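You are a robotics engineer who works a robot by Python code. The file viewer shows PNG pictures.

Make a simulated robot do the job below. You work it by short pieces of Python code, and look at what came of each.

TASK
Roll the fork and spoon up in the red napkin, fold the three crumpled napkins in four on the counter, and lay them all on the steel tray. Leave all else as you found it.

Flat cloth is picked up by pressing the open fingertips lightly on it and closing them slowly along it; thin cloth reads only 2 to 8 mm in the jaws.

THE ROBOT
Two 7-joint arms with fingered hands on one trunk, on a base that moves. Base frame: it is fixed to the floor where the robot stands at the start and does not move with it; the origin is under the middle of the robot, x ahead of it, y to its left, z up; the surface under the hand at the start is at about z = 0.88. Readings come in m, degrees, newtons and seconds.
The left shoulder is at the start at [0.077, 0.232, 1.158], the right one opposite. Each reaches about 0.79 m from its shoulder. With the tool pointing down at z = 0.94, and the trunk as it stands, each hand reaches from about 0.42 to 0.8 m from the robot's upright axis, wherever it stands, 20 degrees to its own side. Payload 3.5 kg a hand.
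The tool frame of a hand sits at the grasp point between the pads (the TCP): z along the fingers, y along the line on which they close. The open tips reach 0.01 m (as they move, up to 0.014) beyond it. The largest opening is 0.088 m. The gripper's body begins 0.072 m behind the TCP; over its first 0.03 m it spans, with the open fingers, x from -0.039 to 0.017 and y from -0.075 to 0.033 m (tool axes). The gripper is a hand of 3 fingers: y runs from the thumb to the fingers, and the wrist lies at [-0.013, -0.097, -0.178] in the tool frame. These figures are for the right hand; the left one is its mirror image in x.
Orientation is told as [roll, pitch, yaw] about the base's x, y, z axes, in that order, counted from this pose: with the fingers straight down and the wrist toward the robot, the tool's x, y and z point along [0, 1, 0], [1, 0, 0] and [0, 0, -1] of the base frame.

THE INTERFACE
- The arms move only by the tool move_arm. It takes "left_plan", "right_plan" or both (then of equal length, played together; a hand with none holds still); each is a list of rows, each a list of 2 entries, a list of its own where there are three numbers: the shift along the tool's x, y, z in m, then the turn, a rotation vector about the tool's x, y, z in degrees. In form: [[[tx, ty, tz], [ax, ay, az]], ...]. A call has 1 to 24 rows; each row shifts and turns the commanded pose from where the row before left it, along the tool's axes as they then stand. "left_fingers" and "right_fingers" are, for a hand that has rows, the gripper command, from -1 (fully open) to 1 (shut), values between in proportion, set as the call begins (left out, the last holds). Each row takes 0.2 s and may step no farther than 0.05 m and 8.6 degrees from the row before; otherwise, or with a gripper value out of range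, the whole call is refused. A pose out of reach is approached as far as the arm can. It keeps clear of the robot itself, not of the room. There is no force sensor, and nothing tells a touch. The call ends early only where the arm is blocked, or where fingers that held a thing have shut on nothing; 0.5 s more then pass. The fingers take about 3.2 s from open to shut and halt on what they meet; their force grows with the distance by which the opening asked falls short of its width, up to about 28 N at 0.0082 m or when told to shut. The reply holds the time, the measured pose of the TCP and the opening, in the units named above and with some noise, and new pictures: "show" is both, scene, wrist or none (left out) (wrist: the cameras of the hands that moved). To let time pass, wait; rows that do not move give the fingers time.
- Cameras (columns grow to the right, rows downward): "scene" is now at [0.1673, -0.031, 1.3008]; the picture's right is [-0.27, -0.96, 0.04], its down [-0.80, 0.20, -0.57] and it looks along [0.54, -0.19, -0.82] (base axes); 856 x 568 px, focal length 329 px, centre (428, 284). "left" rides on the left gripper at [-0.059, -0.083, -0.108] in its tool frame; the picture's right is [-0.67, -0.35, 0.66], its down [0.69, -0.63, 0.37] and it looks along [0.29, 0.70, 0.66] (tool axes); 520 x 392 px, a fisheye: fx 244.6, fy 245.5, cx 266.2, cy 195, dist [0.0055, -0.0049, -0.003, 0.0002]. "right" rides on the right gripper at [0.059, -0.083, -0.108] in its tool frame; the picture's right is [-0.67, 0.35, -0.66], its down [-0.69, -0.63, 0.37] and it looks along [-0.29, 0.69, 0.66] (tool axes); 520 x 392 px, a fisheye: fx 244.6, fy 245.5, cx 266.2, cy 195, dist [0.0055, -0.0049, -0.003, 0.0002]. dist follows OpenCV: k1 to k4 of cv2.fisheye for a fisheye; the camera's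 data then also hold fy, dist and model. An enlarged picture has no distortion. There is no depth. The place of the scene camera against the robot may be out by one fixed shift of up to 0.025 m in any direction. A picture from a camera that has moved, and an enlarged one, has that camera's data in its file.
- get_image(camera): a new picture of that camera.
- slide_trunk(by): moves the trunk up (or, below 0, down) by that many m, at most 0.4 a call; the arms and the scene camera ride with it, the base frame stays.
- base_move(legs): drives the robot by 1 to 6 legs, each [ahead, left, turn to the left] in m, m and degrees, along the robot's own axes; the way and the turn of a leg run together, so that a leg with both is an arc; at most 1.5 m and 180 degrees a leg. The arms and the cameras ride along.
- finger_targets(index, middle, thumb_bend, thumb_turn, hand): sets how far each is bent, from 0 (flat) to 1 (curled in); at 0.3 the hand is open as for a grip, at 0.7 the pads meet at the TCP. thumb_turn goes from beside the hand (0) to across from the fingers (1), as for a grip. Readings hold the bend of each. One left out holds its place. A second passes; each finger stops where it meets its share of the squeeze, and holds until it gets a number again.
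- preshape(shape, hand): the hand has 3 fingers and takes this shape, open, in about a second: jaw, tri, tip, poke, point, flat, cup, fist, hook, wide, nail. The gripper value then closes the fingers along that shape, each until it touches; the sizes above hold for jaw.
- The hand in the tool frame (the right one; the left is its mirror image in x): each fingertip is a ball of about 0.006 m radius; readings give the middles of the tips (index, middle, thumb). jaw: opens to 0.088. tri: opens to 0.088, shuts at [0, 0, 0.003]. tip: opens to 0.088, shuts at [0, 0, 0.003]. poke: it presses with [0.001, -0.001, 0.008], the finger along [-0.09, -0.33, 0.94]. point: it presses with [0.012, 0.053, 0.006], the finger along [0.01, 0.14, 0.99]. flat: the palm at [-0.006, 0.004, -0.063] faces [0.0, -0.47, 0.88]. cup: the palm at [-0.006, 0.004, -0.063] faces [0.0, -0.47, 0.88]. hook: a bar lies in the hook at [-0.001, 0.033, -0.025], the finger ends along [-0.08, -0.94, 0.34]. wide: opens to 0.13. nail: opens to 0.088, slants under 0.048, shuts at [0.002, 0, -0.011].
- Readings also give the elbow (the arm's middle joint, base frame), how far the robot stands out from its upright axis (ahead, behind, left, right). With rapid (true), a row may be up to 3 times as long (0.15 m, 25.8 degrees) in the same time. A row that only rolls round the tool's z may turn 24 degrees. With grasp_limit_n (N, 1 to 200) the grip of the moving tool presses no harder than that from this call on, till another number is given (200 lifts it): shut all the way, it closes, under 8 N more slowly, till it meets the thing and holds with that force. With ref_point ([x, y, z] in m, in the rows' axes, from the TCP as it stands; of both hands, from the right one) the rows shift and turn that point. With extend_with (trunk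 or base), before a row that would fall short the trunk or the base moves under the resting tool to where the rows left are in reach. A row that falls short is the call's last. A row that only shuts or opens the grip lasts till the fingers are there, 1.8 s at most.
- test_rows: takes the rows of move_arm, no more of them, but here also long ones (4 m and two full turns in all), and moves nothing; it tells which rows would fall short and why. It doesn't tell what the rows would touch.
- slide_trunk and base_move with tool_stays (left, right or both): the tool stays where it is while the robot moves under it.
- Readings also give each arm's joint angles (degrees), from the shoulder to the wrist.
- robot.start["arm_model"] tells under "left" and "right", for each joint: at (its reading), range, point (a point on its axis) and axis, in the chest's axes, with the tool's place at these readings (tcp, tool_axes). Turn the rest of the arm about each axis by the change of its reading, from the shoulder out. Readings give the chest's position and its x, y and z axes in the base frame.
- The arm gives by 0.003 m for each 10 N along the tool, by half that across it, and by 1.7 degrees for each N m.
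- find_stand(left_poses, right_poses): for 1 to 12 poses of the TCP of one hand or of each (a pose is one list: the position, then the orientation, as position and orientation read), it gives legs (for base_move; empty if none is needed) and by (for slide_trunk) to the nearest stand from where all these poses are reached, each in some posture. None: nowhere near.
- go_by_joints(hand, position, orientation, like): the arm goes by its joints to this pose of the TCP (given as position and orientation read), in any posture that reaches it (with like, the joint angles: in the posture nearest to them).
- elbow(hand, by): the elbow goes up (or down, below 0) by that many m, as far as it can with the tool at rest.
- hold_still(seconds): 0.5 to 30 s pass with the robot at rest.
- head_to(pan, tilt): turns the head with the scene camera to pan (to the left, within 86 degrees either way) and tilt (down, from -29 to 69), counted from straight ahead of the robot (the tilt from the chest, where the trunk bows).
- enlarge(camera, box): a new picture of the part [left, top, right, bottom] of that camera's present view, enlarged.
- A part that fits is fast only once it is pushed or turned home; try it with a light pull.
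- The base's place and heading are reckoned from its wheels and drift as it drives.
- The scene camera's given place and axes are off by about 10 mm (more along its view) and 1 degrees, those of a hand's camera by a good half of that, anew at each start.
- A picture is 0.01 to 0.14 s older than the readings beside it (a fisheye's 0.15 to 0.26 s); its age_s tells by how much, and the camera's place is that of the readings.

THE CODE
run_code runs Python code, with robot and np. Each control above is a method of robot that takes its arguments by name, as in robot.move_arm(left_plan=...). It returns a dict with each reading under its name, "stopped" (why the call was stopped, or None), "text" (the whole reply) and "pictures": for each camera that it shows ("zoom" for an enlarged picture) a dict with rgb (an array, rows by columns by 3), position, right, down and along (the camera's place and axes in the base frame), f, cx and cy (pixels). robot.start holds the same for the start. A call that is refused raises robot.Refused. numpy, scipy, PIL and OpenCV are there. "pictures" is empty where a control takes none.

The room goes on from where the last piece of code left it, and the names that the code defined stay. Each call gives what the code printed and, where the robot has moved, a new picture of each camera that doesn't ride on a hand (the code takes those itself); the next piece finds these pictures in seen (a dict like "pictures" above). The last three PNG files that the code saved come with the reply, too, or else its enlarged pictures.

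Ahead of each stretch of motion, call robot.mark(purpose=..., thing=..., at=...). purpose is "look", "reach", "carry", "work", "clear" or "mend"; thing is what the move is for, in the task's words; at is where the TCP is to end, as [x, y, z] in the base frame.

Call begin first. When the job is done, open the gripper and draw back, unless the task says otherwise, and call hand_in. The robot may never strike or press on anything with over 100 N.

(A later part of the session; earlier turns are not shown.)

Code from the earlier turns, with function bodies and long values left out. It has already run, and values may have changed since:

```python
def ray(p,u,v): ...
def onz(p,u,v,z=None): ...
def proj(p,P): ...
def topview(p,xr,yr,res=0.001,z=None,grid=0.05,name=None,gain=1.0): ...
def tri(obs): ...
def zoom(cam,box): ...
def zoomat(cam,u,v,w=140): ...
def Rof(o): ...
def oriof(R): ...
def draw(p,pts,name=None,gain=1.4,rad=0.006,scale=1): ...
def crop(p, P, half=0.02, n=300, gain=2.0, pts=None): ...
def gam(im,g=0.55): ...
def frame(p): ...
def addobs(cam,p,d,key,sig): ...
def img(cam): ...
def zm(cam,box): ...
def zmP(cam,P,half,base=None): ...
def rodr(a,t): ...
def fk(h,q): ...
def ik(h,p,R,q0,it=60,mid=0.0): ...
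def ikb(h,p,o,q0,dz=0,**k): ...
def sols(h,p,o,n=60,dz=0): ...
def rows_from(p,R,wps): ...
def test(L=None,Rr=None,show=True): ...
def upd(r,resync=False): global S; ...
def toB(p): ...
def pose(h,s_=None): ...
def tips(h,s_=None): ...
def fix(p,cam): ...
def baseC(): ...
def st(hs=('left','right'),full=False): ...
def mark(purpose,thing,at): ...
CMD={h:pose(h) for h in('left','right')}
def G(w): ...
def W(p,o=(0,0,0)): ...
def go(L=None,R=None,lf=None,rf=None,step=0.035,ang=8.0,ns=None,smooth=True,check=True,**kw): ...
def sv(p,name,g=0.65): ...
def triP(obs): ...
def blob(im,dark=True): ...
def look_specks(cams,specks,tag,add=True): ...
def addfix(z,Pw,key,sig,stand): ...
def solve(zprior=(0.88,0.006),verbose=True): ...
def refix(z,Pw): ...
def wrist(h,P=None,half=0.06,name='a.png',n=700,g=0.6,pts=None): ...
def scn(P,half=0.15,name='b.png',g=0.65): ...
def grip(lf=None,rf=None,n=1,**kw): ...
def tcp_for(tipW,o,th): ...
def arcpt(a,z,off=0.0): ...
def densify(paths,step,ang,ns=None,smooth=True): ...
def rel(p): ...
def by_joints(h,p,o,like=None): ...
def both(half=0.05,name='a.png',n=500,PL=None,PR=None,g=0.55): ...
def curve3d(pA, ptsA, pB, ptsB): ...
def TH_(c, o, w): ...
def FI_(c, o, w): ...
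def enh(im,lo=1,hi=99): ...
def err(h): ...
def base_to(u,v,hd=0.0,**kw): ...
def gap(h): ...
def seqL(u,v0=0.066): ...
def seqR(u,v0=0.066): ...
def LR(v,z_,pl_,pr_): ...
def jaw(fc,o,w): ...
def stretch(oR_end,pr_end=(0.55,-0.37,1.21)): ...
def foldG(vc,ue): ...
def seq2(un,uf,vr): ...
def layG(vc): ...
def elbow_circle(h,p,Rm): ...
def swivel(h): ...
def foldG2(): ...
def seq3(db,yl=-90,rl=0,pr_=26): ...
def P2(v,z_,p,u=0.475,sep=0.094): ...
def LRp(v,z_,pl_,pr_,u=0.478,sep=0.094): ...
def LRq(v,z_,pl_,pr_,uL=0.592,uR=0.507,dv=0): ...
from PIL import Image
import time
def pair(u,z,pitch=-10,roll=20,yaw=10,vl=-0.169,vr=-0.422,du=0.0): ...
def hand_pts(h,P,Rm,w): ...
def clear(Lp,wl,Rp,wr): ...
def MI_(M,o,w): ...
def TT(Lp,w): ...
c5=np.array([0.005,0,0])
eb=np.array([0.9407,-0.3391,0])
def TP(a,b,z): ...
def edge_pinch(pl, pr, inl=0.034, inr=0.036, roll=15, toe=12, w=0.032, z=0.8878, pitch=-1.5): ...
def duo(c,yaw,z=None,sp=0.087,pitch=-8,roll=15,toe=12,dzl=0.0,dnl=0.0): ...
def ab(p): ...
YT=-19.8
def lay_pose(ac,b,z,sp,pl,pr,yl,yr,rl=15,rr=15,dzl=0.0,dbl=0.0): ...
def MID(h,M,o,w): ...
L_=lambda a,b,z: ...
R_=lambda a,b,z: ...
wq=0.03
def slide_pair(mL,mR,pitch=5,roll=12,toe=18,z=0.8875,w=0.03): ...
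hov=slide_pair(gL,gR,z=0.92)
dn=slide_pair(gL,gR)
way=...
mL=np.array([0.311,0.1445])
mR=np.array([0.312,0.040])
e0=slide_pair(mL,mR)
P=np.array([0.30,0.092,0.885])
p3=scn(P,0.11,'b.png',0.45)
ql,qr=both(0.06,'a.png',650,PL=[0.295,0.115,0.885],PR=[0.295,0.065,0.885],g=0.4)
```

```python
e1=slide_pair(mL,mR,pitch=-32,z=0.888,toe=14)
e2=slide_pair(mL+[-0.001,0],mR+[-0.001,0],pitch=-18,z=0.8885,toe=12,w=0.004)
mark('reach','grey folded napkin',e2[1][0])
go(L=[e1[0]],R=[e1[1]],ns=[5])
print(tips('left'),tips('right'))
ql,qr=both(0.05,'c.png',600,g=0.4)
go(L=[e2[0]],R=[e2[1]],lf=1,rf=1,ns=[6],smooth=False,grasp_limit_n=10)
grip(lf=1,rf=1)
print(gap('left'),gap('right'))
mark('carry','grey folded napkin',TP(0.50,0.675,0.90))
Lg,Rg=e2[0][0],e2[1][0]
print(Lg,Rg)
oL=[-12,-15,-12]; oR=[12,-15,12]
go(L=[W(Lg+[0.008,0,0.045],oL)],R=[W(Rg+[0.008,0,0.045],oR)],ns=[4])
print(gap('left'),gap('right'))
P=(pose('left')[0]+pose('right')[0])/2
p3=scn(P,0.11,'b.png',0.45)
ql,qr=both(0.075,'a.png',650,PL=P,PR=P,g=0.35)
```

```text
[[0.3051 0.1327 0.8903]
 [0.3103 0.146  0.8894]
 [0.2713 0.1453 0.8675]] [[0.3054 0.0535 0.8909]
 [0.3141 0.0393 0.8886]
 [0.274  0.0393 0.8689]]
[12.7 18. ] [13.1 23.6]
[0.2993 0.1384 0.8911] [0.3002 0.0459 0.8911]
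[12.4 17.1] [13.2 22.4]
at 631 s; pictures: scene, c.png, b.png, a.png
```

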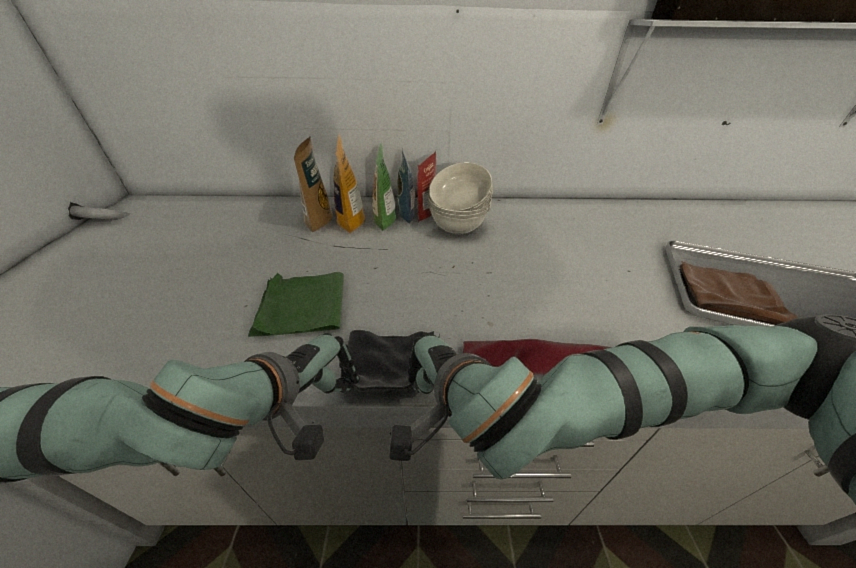

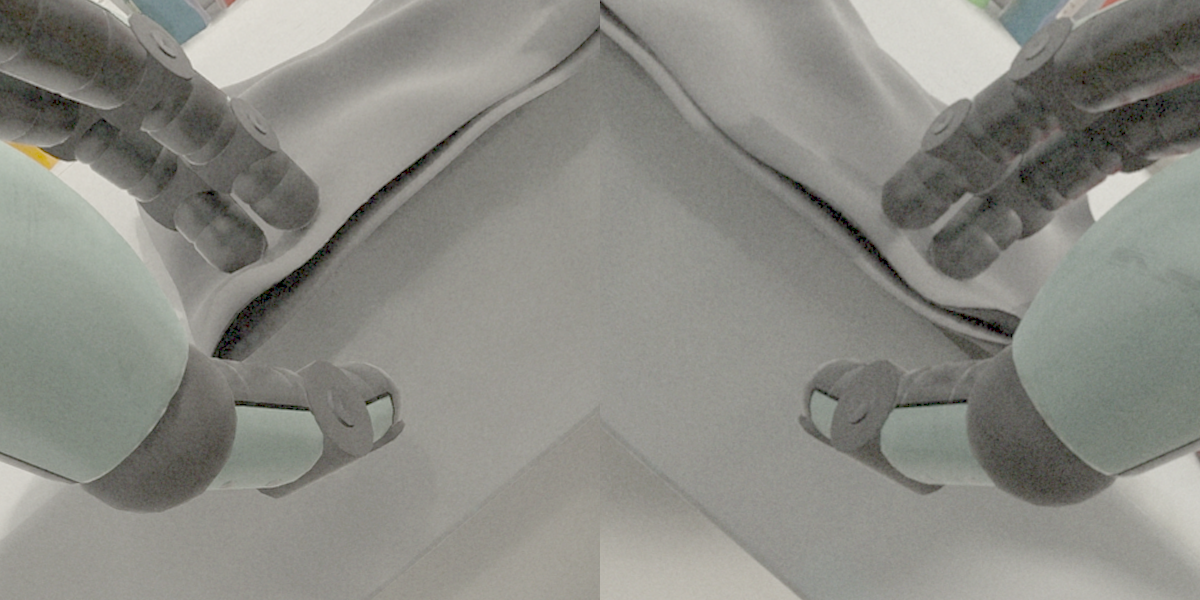

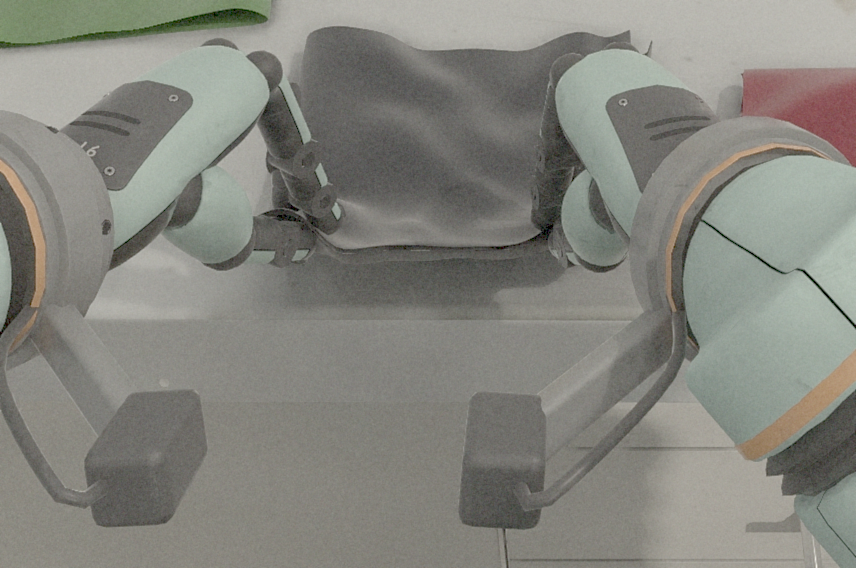

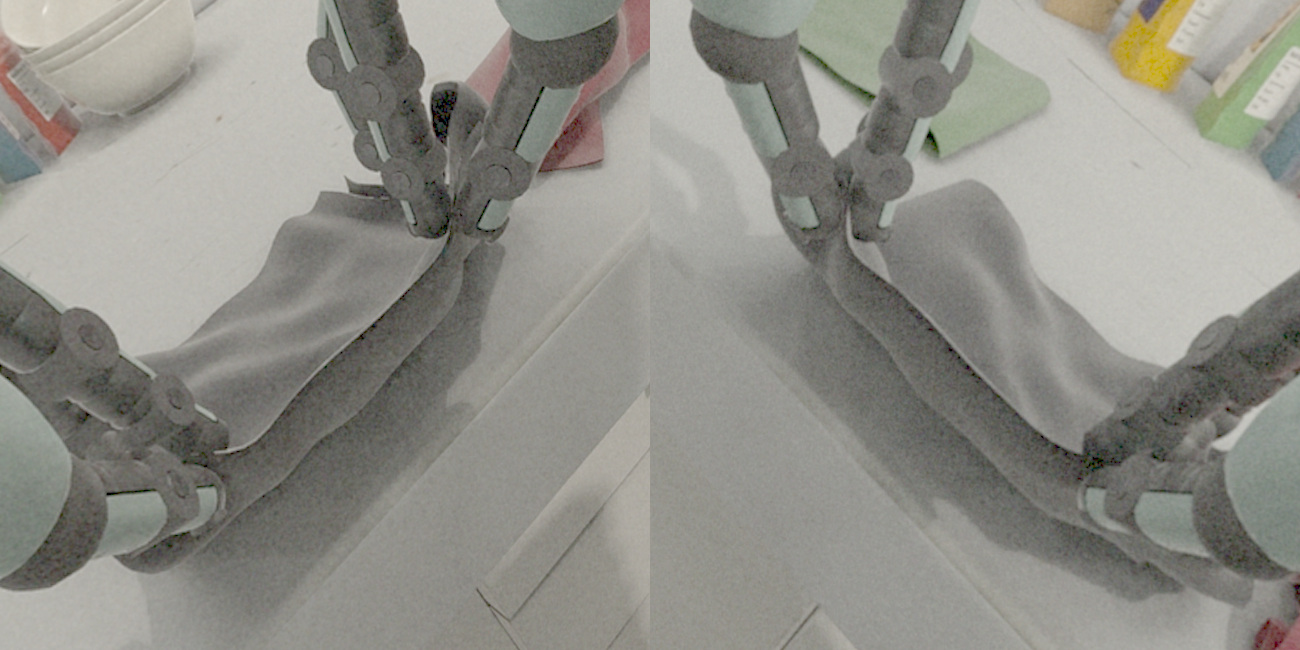

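```python
PLp,PRp=pose('left')[0],pose('right')[0]
a1,i1=wrist('left',PRp,0.035,'x1.png',600,0.3)
a2,i2=wrist('right',PLp,0.035,'x2.png',600,0.3)
im=np.hstack([np.array(Image.open('x1.png'))[:,:,:3],np.array(Image.open('x2.png'))[:,:,:3]]); Image.fromarray(im).save('a.png')
ql,qr=both(0.035,'c.png',600,g=0.3)
print(tips('left'),tips('right'))
```

```text
[[0.3078 0.131  0.9347]
 [0.3167 0.1472 0.9324]
 [0.3009 0.1408 0.9315]] [[0.3115 0.0529 0.9337]
 [0.3233 0.0415 0.9349]
 [0.3014 0.0448 0.9313]]
at 631 s; pictures: x2.png, a.png, c.png
```

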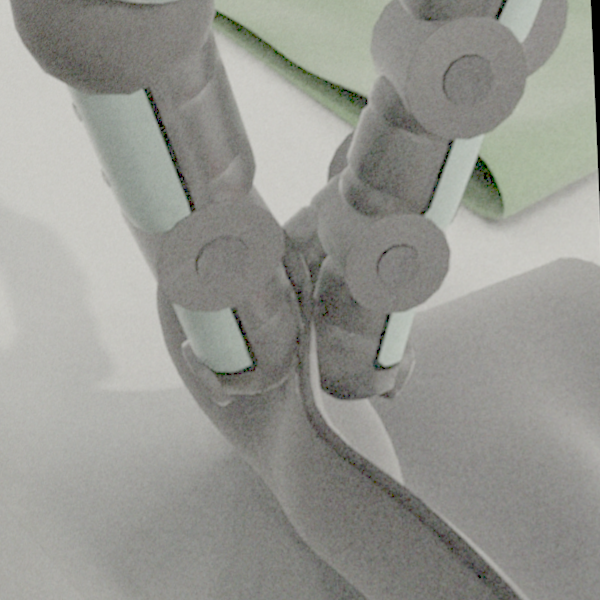

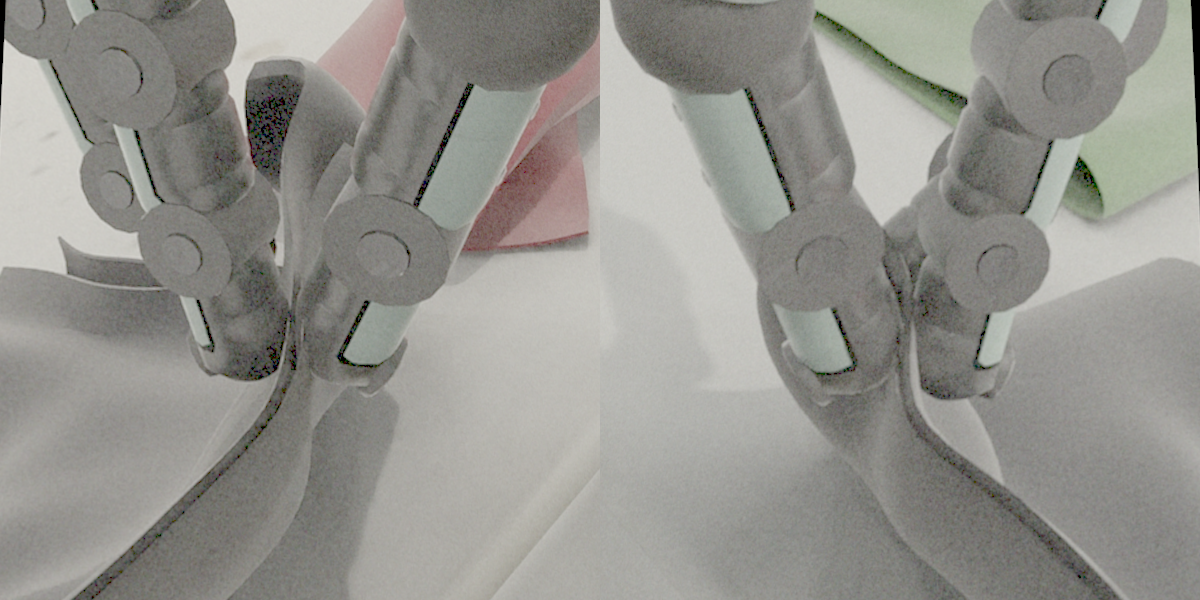

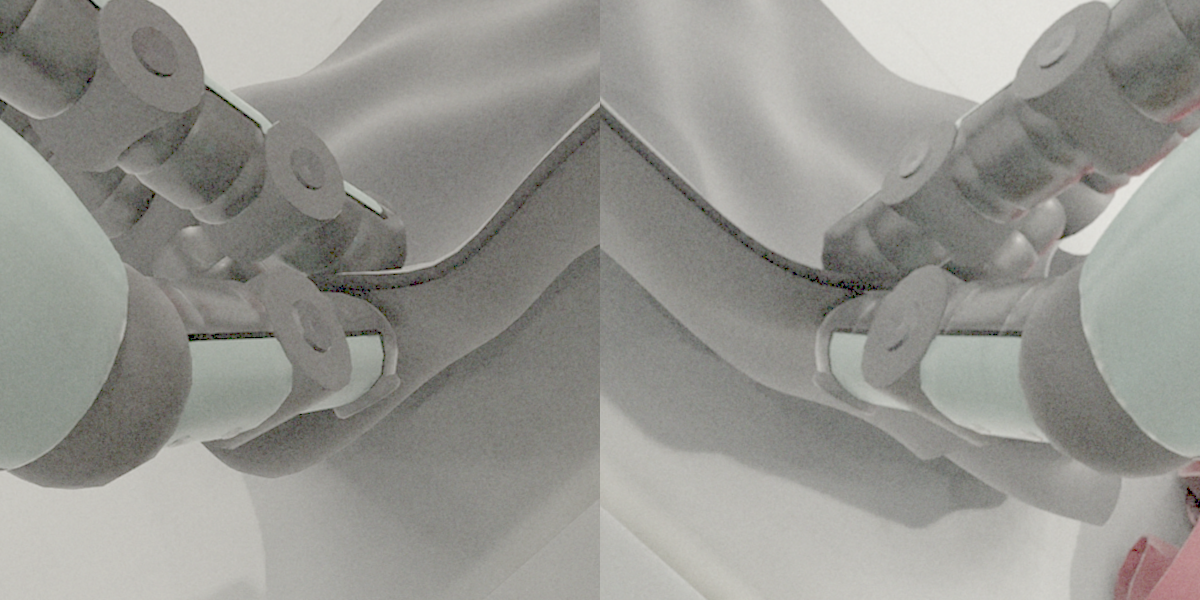

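```python
sp=0.0925; c0=(Lg+Rg)/2
pp=[duo([c0[0]+0.04,c0[1],0.99],0,sp=sp,pitch=-12,roll=12),duo([c0[0]+0.085,c0[1]-0.005,1.045],0,sp=sp,pitch=-10,roll=12),duo([c0[0]+0.13,c0[1]-0.025,1.085],-8,sp=sp,pitch=-10,roll=12)]
Ls=[a for a,b in pp];Rs=[b for a,b in pp]
print([clear(a,0,b,0) for a,b in pp])
test(Ls,Rs)
go(L=Ls,R=Rs,ns=[3,3,3])
print(gap('left'),gap('right'))
P=(pose('left')[0]+pose('right')[0])/2
p3=scn(P+[0,0,-0.07],0.14,'c.png',0.45)
```

```text
[(np.float64(0.02), 18, 18), (np.float64(0.0184), 18, 18), (np.float64(0.0184), 18, 18)]
ok
[13.3 17.1] [13.2 22.4]
at 634 s; pictures: scene, c.png
```

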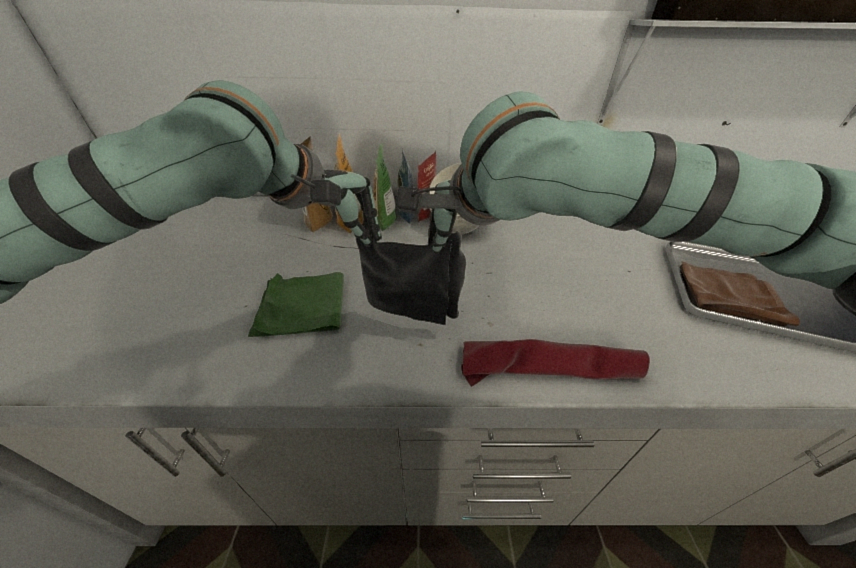

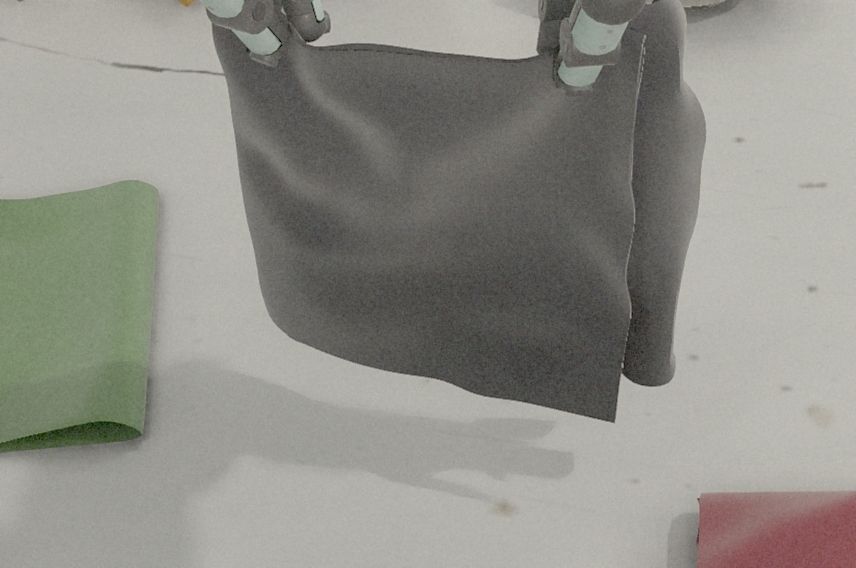

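```python
r=base_to(-0.005,-0.66)
st(['left','right'],True); print(gap('left'),gap('right'))
P=(pose('left')[0]+pose('right')[0])/2
print(ab(pose('left')[0]),ab(pose('right')[0]))
time.sleep(1.0)
p3=scn(TP(0.45,0.75,0.93),0.25,'b.png',0.5)
ql,qr=both(0.13,'a.png',650,PL=P+[0,0,-0.09],PR=P+[0,0,-0.09],g=0.4)
```

```text
left [ 0.5714 -0.5674  1.0852] [-12.2 -10.1 -19.7] w 0.0 err [0. 0. 0.] bend [0.7, 0.69, 0.7, 1.0] q [83.8, 58.3, -50.4, 104.9, 90.0, -76.6, 71.8] el [ 0.32 -0.24  1.16]
right [ 0.5577 -0.6583  1.0849] [11.8 -9.9  4.4] w 0.002 err [0. 0. 0.] bend [0.68, 0.64, 0.7, 1.0] q [98.2, 46.6, -64.7, 105.2, 83.1, -90.5, 108.8] el [ 0.36 -0.99  1.2 ]
t 639.8 base (array([ 0.0008, -0.6553]), -0.09999999999999964) chestz 1.1388
[13.3 17.1] [13.2 22.4]
(0.34, 0.7299, 1.0852) (0.4302, 0.7479, 1.0849)
at 642 s; pictures: scene, b.png, a.png
```

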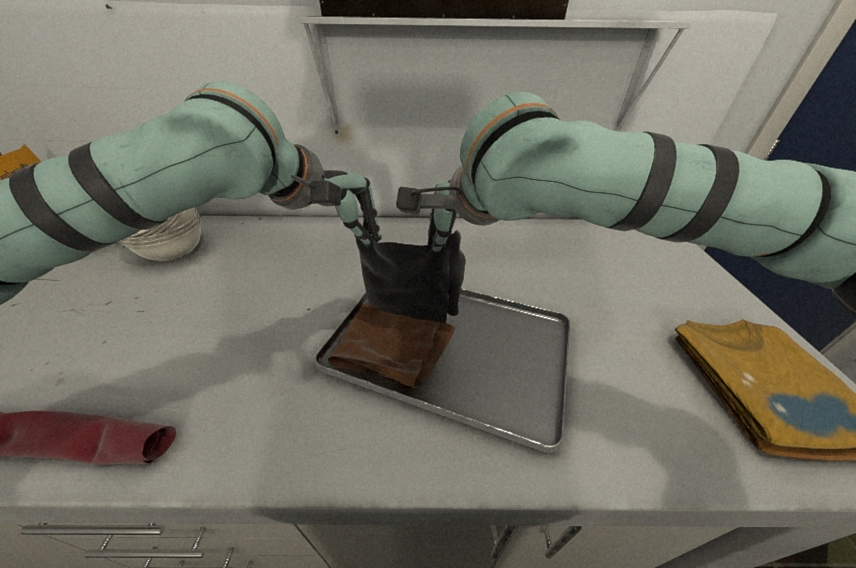

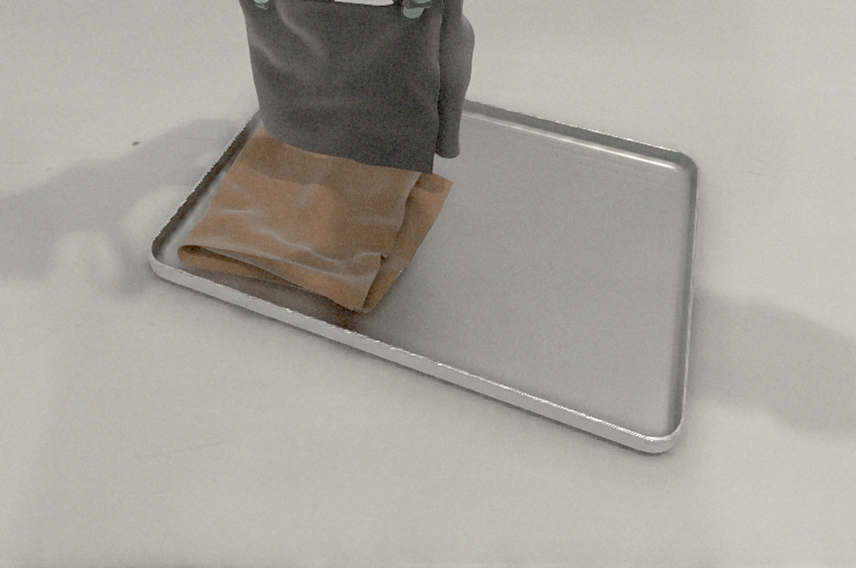

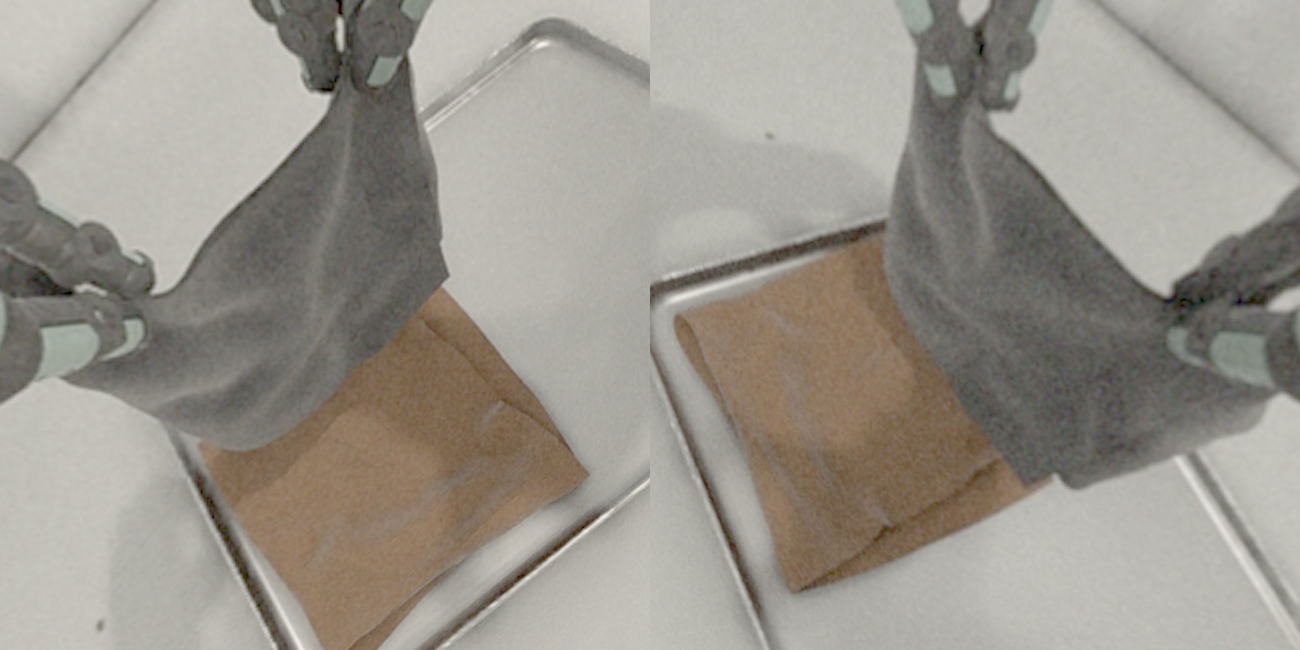

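```python
for nm,pts in (('near',((200,281),(400,350),(600,421))),('left',((175,213),(240,135))),('far',((500,108),(650,143))),('right',((698,210),(686,400)))):
    print(nm,[ab(onz(p3,x,y,0.899)-c5) for x,y in pts])
print('brown',[ab(onz(p3,x,y,0.89)-c5) for x,y in ((178,255),(366,311),(453,182))])
print('brown wrist',ab(tri([(ql,589,476),(qr,797-650,591)])[0]))
print('bottom corner',ab(tri([(p3,433,173),(ql,449,277),(qr,1026-650,485)])[0]),'top low',ab(tri([(p3,452,157),(qr,1075-650,489)])[0]),'fold low',ab(tri([(p3,272,137),(ql,240,450),(qr,893-650,295)])[0]))
```

```text
near [(0.3227, 0.6259, 0.899), (0.4726, 0.6263, 0.899), (0.601, 0.6255, 0.899)]
left [(0.2712, 0.6724, 0.899), (0.274, 0.7668, 0.899)]
far [(0.476, 0.8827, 0.899), (0.6081, 0.8848, 0.899)]
right [(0.65, 0.8206, 0.899), (0.649, 0.6575, 0.899)]
brown [(0.2903, 0.6447, 0.89), (0.4388, 0.6505, 0.89), (0.4604, 0.7884, 0.89)]
brown wrist (0.4394, 0.6436, 0.9016)
bottom corner (0.4513, 0.7497, 0.9396) top low (0.4625, 0.7678, 0.945) fold low (0.3229, 0.7457, 0.9321)
at 642 s; pictures: none, as the robot has not moved
```

```python
ac=0.451; sp=0.0925
pp=[lay_pose(ac,0.80,1.068,sp,-12,-12,14,14,12,12),lay_pose(ac,0.826,1.04,sp,-15,-15,14,14,12,12),lay_pose(ac,0.818,1.026,sp,-15,-15,14,14,12,12),lay_pose(ac,0.788,1.014,sp,-17,-17,14,14,12,12),lay_pose(ac,0.745,0.986,sp,-20,-20,14,14,12,12,dzl=0.002)]
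pp2=[lay_pose(ac,0.70,0.946,sp,-20,-20,14,14,12,12,dzl=0.004),lay_pose(ac,0.673,0.916,sp,-18,-18,14,14,12,12,dzl=0.005),lay_pose(ac,0.665,0.902,sp,-15,-15,14,14,12,12,dzl=0.005)]
print([clear(a,0,b,0) for a,b in pp+pp2])
t=test([a for a,b in pp+pp2],[b for a,b in pp+pp2])
```

```text
[(np.float64(0.0285), 18, 18), (np.float64(0.0311), 18, 18), (np.float64(0.0311), 18, 18), (np.float64(0.0327), 18, 18), (np.float64(0.0351), 18, 18), (np.float64(0.0351), 18, 18), (np.float64(0.0337), 18, 18), (np.float64(0.0312), 18, 18)]
ok
at 642 s; pictures: scene
```

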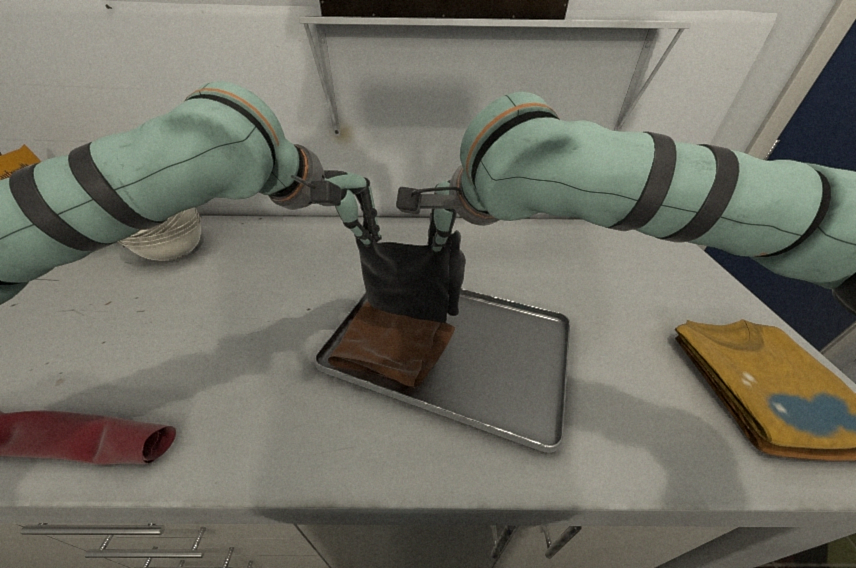

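```python
mark('carry','grey folded napkin',pp2[-1][1][0])
go(L=[a for a,b in pp+pp2[:1]],R=[b for a,b in pp+pp2[:1]],ns=[3,2,2,2,3,3])
st(['left','right'],True); print(gap('left'),gap('right'))
P=TP(0.46,0.74,0.90)
p3=scn(P,0.16,'b.png',0.45)
ql,qr=both(0.11,'a.png',650,PL=P,PR=P,g=0.4)
```

```text
left [ 0.5216 -0.6198  0.9497] [-11.9 -20.1 -33.7] w 0.0 err [ 0.4 -1.6 -0.3] bend [0.7, 0.69, 0.7, 1.0] q [58.5, 50.2, -48.5, 115.8, 59.4, -57.2, 60.7] el [ 0.3  -0.24  1.03]
right [ 0.4897 -0.7059  0.9461] [ 12.2 -19.9  -5.9] w 0.002 err [-0.2 -0.8  0.1] bend [0.68, 0.64, 0.7, 1.0] q [77.4, 47.2, -74.2, 129.2, 54.0, -110.4, 141.9] el [ 0.34 -1.03  1.09]
t 645.2 base (array([ 0.0009, -0.6553]), -0.09999999999999964) chestz 1.1384
[13.3 17.1] [13.2 22.4]
at 645 s; pictures: scene, b.png, a.png
```

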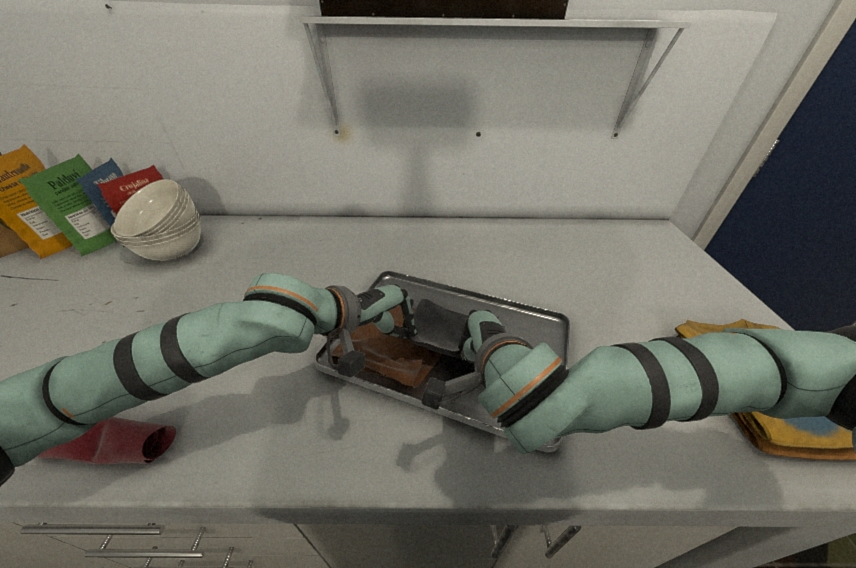

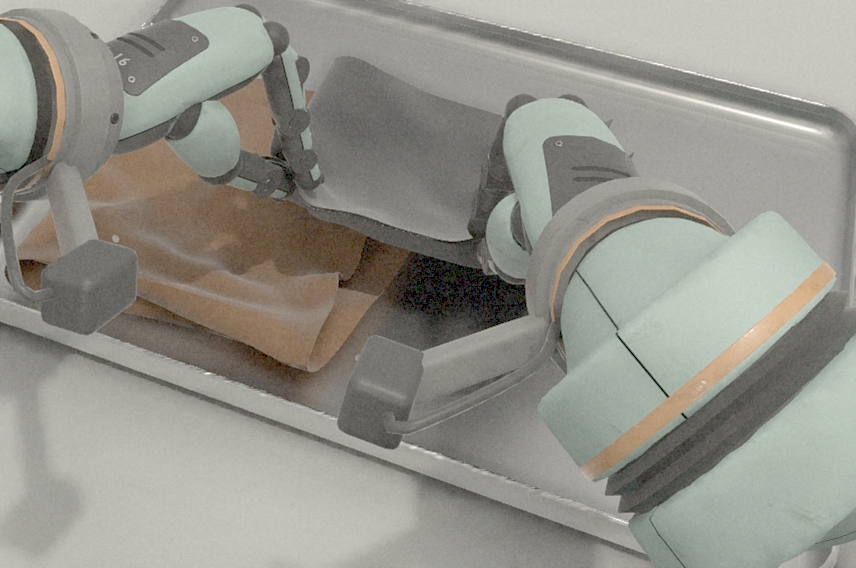

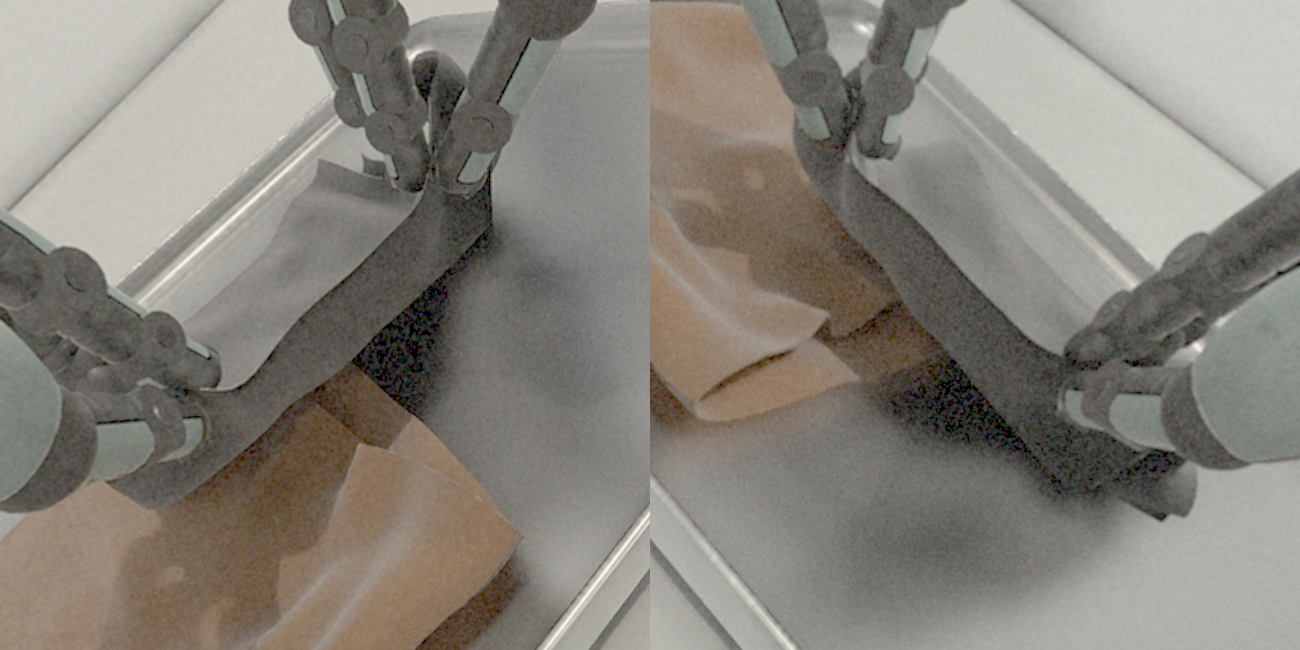

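```python
go(L=[a for a,b in pp2[1:]],R=[b for a,b in pp2[1:]],ns=[3,2])
st(['left','right'],True)
tL=tips('left')[2]; tR=tips('right')[2]; print(ab(tL),ab(tR))
oL=[-12,-13,YT-14]; oR=[12,-13,YT+14]; wq=0.022
mark('clear','grey folded napkin',TP(0.55,0.64,1.0))
go(L=[TH_(tL-err('left')*[1,1,0],oL,wq)],R=[TH_(tR-err('right')*[1,1,0],oR,wq)],lf=G(wq),rf=G(wq),ns=[5],smooth=False)
P=TP(0.46,0.70,0.90)
ql,qr=both(0.08,'c.png',600,PL=P,PR=P,g=0.4)
print([ab(t) for t in tips('left')],[ab(t) for t in tips('right')])
```

```text
left [ 0.4887 -0.6076  0.9064] [-12. -15. -34.] w 0.0 err [ 0.4 -1.4 -0.6] bend [0.7, 0.69, 0.7, 1.0] q [53.7, 51.6, -50.7, 119.4, 58.1, -58.9, 62.2] el [ 0.28 -0.23  1.02]
right [ 0.4578 -0.6936  0.9018] [ 12.1 -15.2  -6. ] w 0.002 err [ 0.9 -0.4 -0.2] bend [0.68, 0.64, 0.7, 1.0] q [73.2, 42.8, -77.3, 129.3, 53.8, -113.9, 146.6] el [ 0.34 -1.01  1.06]
t 646.8 base (array([ 0.0009, -0.6553]), -0.09999999999999964) chestz 1.1393
(0.4044, 0.6599, 0.9018) (0.4994, 0.6601, 0.8976)
[(0.417, 0.6912, 0.909), (0.4042, 0.6948, 0.9061), (0.4045, 0.6589, 0.9016)] [(0.4877, 0.6911, 0.9052), (0.5018, 0.6951, 0.9024), (0.5007, 0.6588, 0.8971)]
at 648 s; pictures: scene, c.png
```

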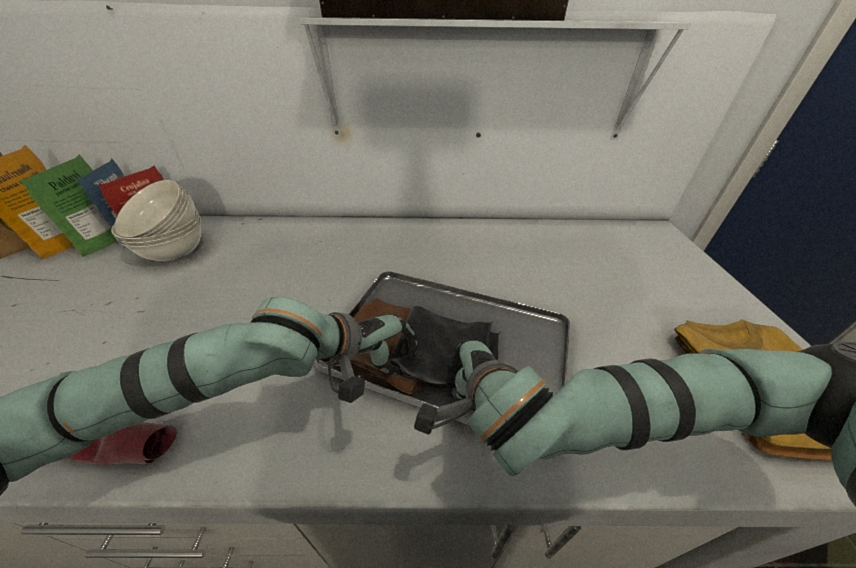

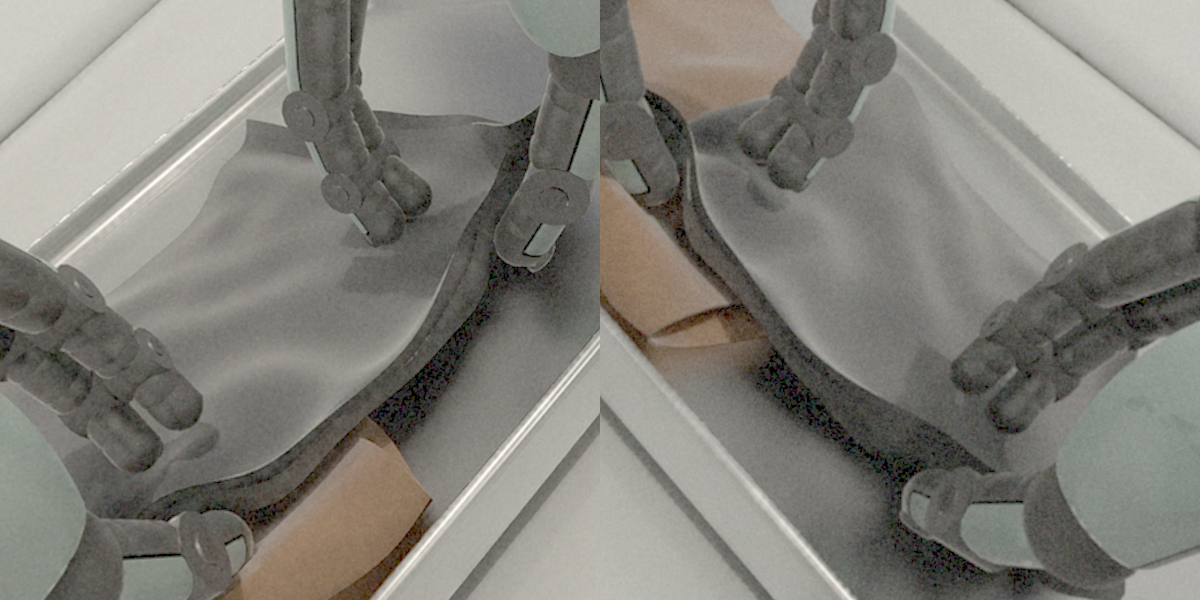

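```python
pl,pr=CMD['left'][0],CMD['right'][0]
Ls=[W(pl+[0,0,0.03]-0.005*eb,oL),W([0.56,-0.53,1.01],[-13,0,-22])]
Rs=[W(pr+[0,0,0.03]-0.005*eb,oR),W([0.52,-0.80,1.01],[13,0,18])]
go(L=Ls,R=Rs,lf=G(0.03),rf=G(0.03),ns=[2,4])
P=TP(0.45,0.74,0.89)
p3=scn(P,0.17,'b.png',0.42)
ql,qr=both(0.12,'a.png',650,PL=P,PR=P,g=0.35)
```

```text
at 650 s; pictures: scene, b.png, a.png
```

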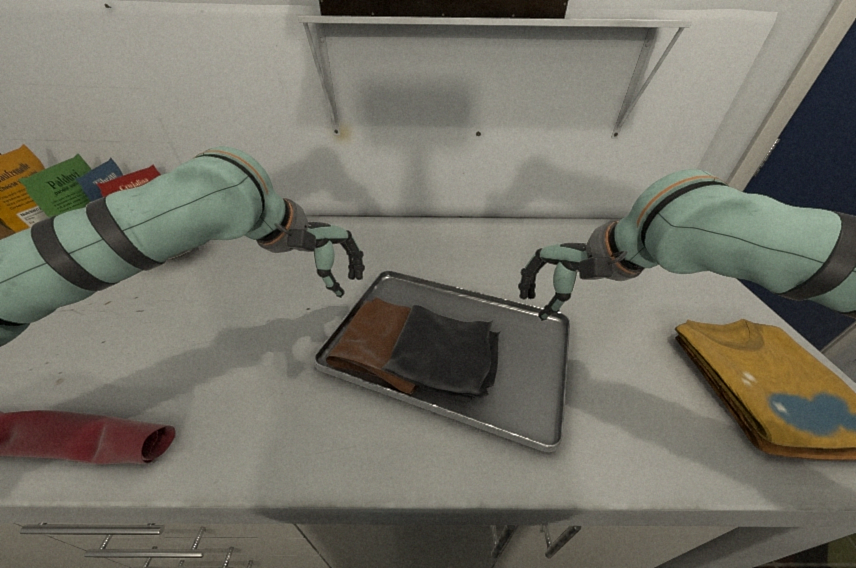

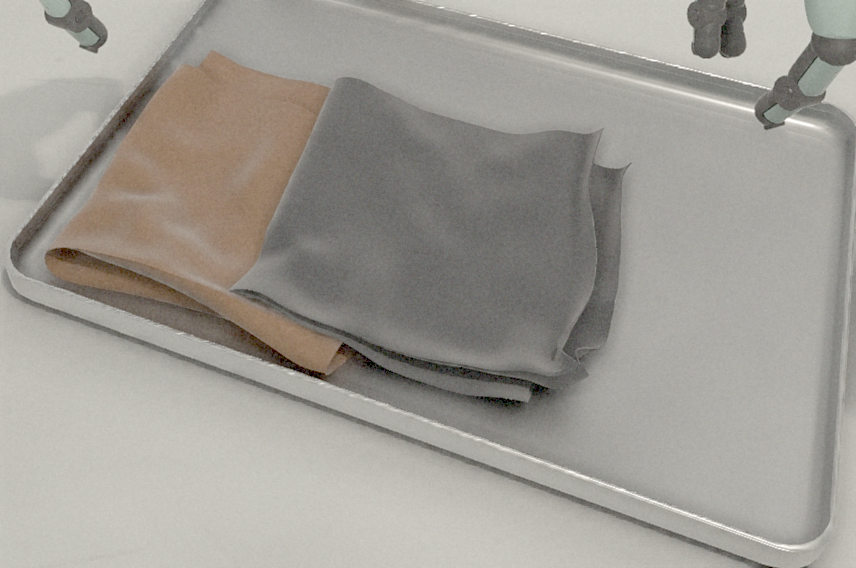

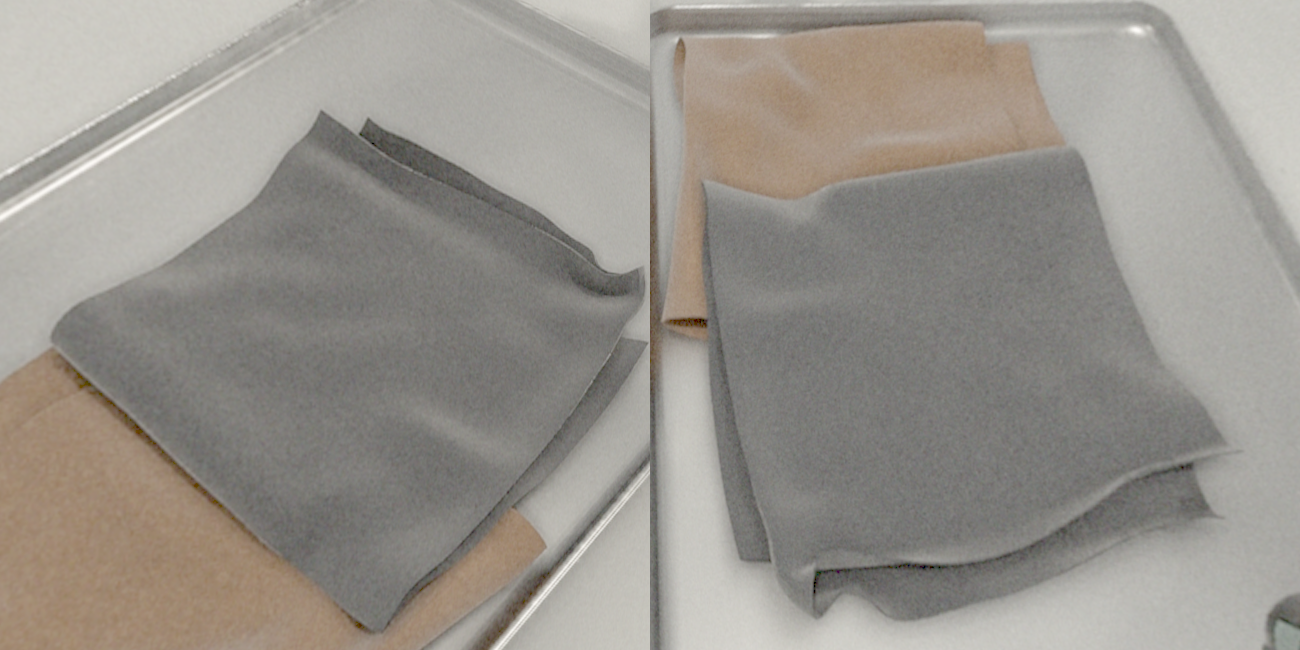

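```python
for nm,obs in (('top far',[(p3,604,128),(ql,322,110),(qr,1243-650,450)]),('inner far',[(p3,632,162),(ql,368,118),(qr,1226-650,517)]),('fold far',[(p3,340,79),(ql,51,340),(qr,1078-650,149)]),('fold near',[(p3,230,290),(ql,381,632),(qr,704-650,181)]),('bottom near',[(p3,529,401),(ql,646,343),(qr,739-650,560)]),('top near',[(p3,587,378),(qr,818-650,618)])):
    p_,res=tri(obs); print(nm,ab(p_),res.max().round(4))
mark('reach','green folded napkin',[0.45,0.12,1.01])
p=img('scene')
r=base_to(-0.14,0.25)
st(['left','right'],True)
P=np.array([0.51,0.28,0.885])
p3=scn(P,0.14,'b.png',0.45)
ql,qr=both(0.12,'a.png',650,PL=P,PR=P,g=0.45)
```

```text
top far (0.5202, 0.8131, 0.9064) 0.0026
inner far (0.5381, 0.8028, 0.8975) 0.0029
fold far (0.3741, 0.8025, 0.9004) 0.0035
fold near (0.3835, 0.6512, 0.9081) 0.0029
bottom near (0.5225, 0.6523, 0.8973) 0.0031
top near (0.5445, 0.6709, 0.9031) 0.0015
left [0.4162 0.375  1.0102] [-13.   -0.1 -22.5] w 0.0296 err [0. 0. 0.] bend [0.56, 0.56, 0.56, 1.0] q [74.9, 59.5, -49.4, 102.6, 96.5, -77.4, 62.3] el [0.17 0.68 1.12]
right [0.375  0.1053 1.01  ] [13.   0.1 17.7] w 0.029 err [0. 0. 0.] bend [0.57, 0.57, 0.57, 1.0] q [78.9, 71.3, -58.6, 114.7, 94.7, -69.7, 71.4] el [ 0.13 -0.21  1.16]
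t 654.8 base (array([-0.1481,  0.2498]), -0.5) chestz 1.1381
at 655 s; pictures: scene, b.png, a.png
```

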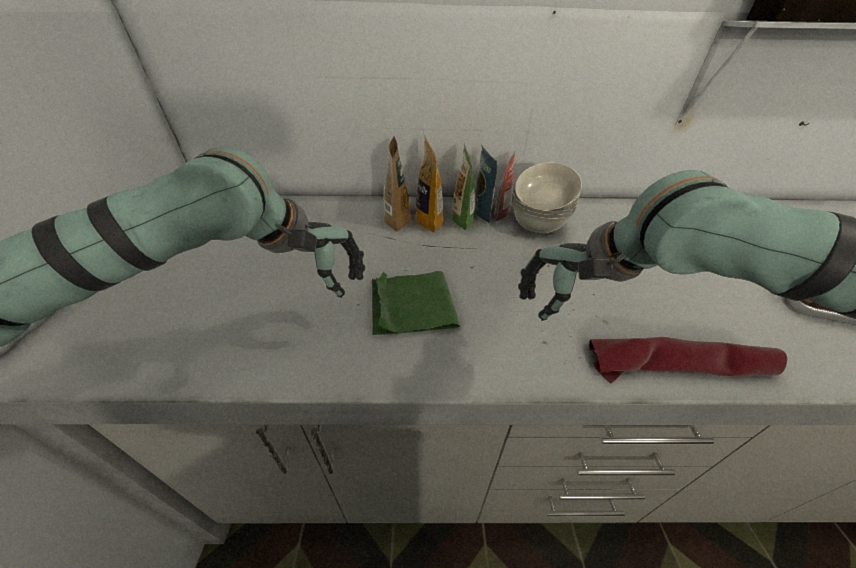

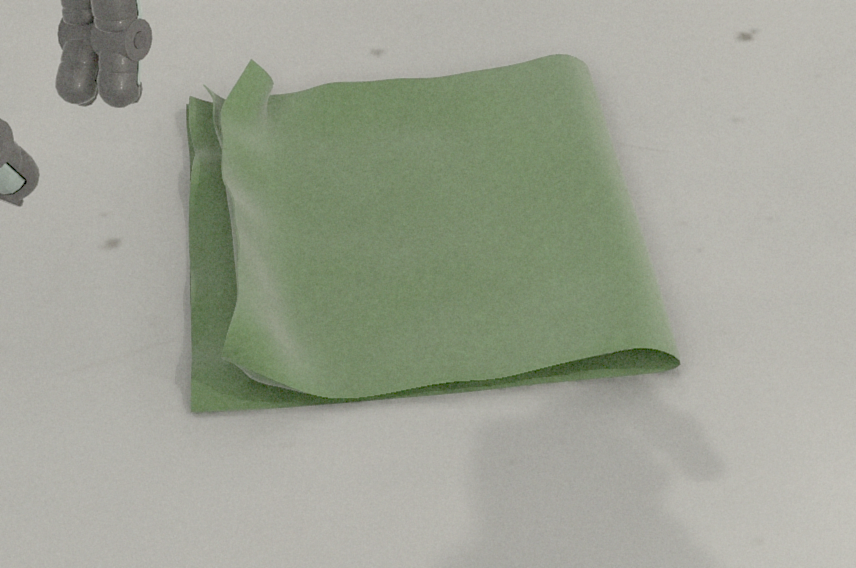

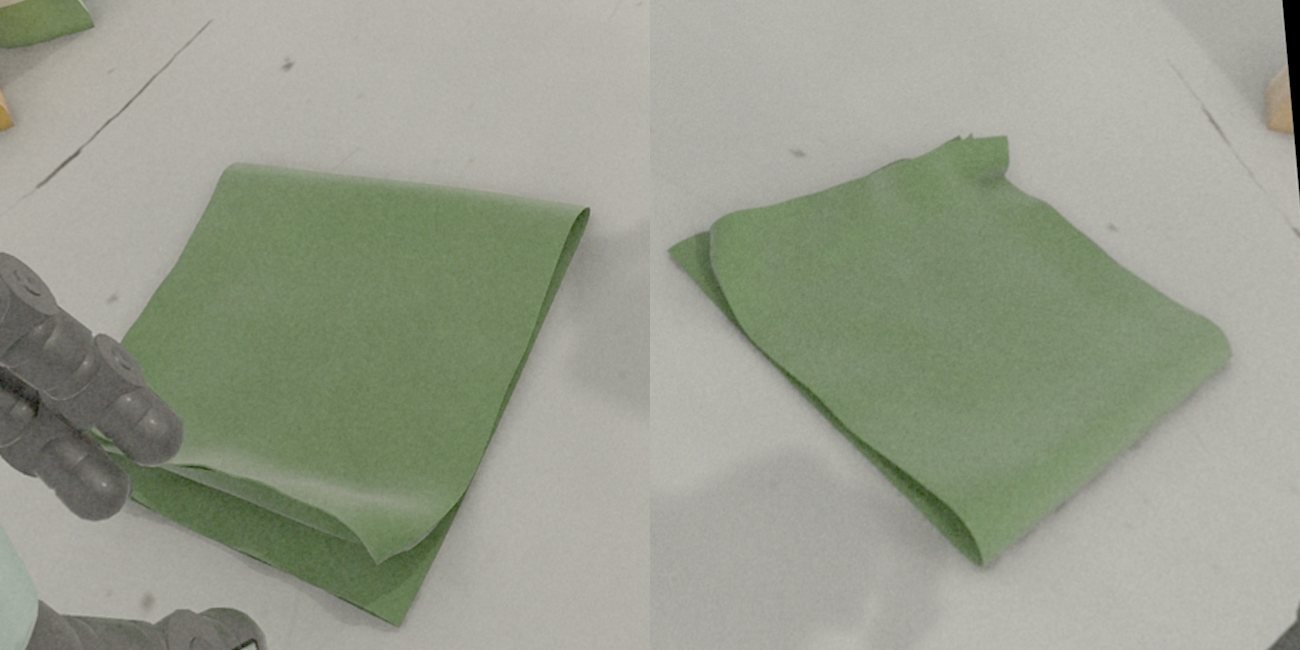

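```python
for nm,obs in (('NL bottom',[(ql,398,626),(qr,668-650,251)]),('NR',[(ql,589,210),(qr,984-650,565)]),('top NL',[(ql,378,563),(qr,716-650,222),(p3,223,357)]),('FR',[(ql,232,165),(qr,1230-650,352)]),('top FL',[(p3,251,60),(qr,1007-650,137)])):
    p_,res=tri(obs); print(nm,p_,res.max().round(4))
ql2,qr2=both(0.10,'a.png',650,PL=[0.31,0.30,0.881],PR=[0.31,0.24,0.881],g=0.7)
pe=scn([0.33,0.27,0.881],0.16,'b.png',0.6)
```

```text
NL bottom [0.426  0.3552 0.8823] 0.0001
NR [0.4472 0.1986 0.8842] 0.0006
top NL [0.4348 0.3435 0.9023] 0.0029
FR [0.607  0.2266 0.8841] 0.0007
top FL [0.5739 0.3474 0.9111] 0.0017
at 655 s; pictures: a.png, b.png
```

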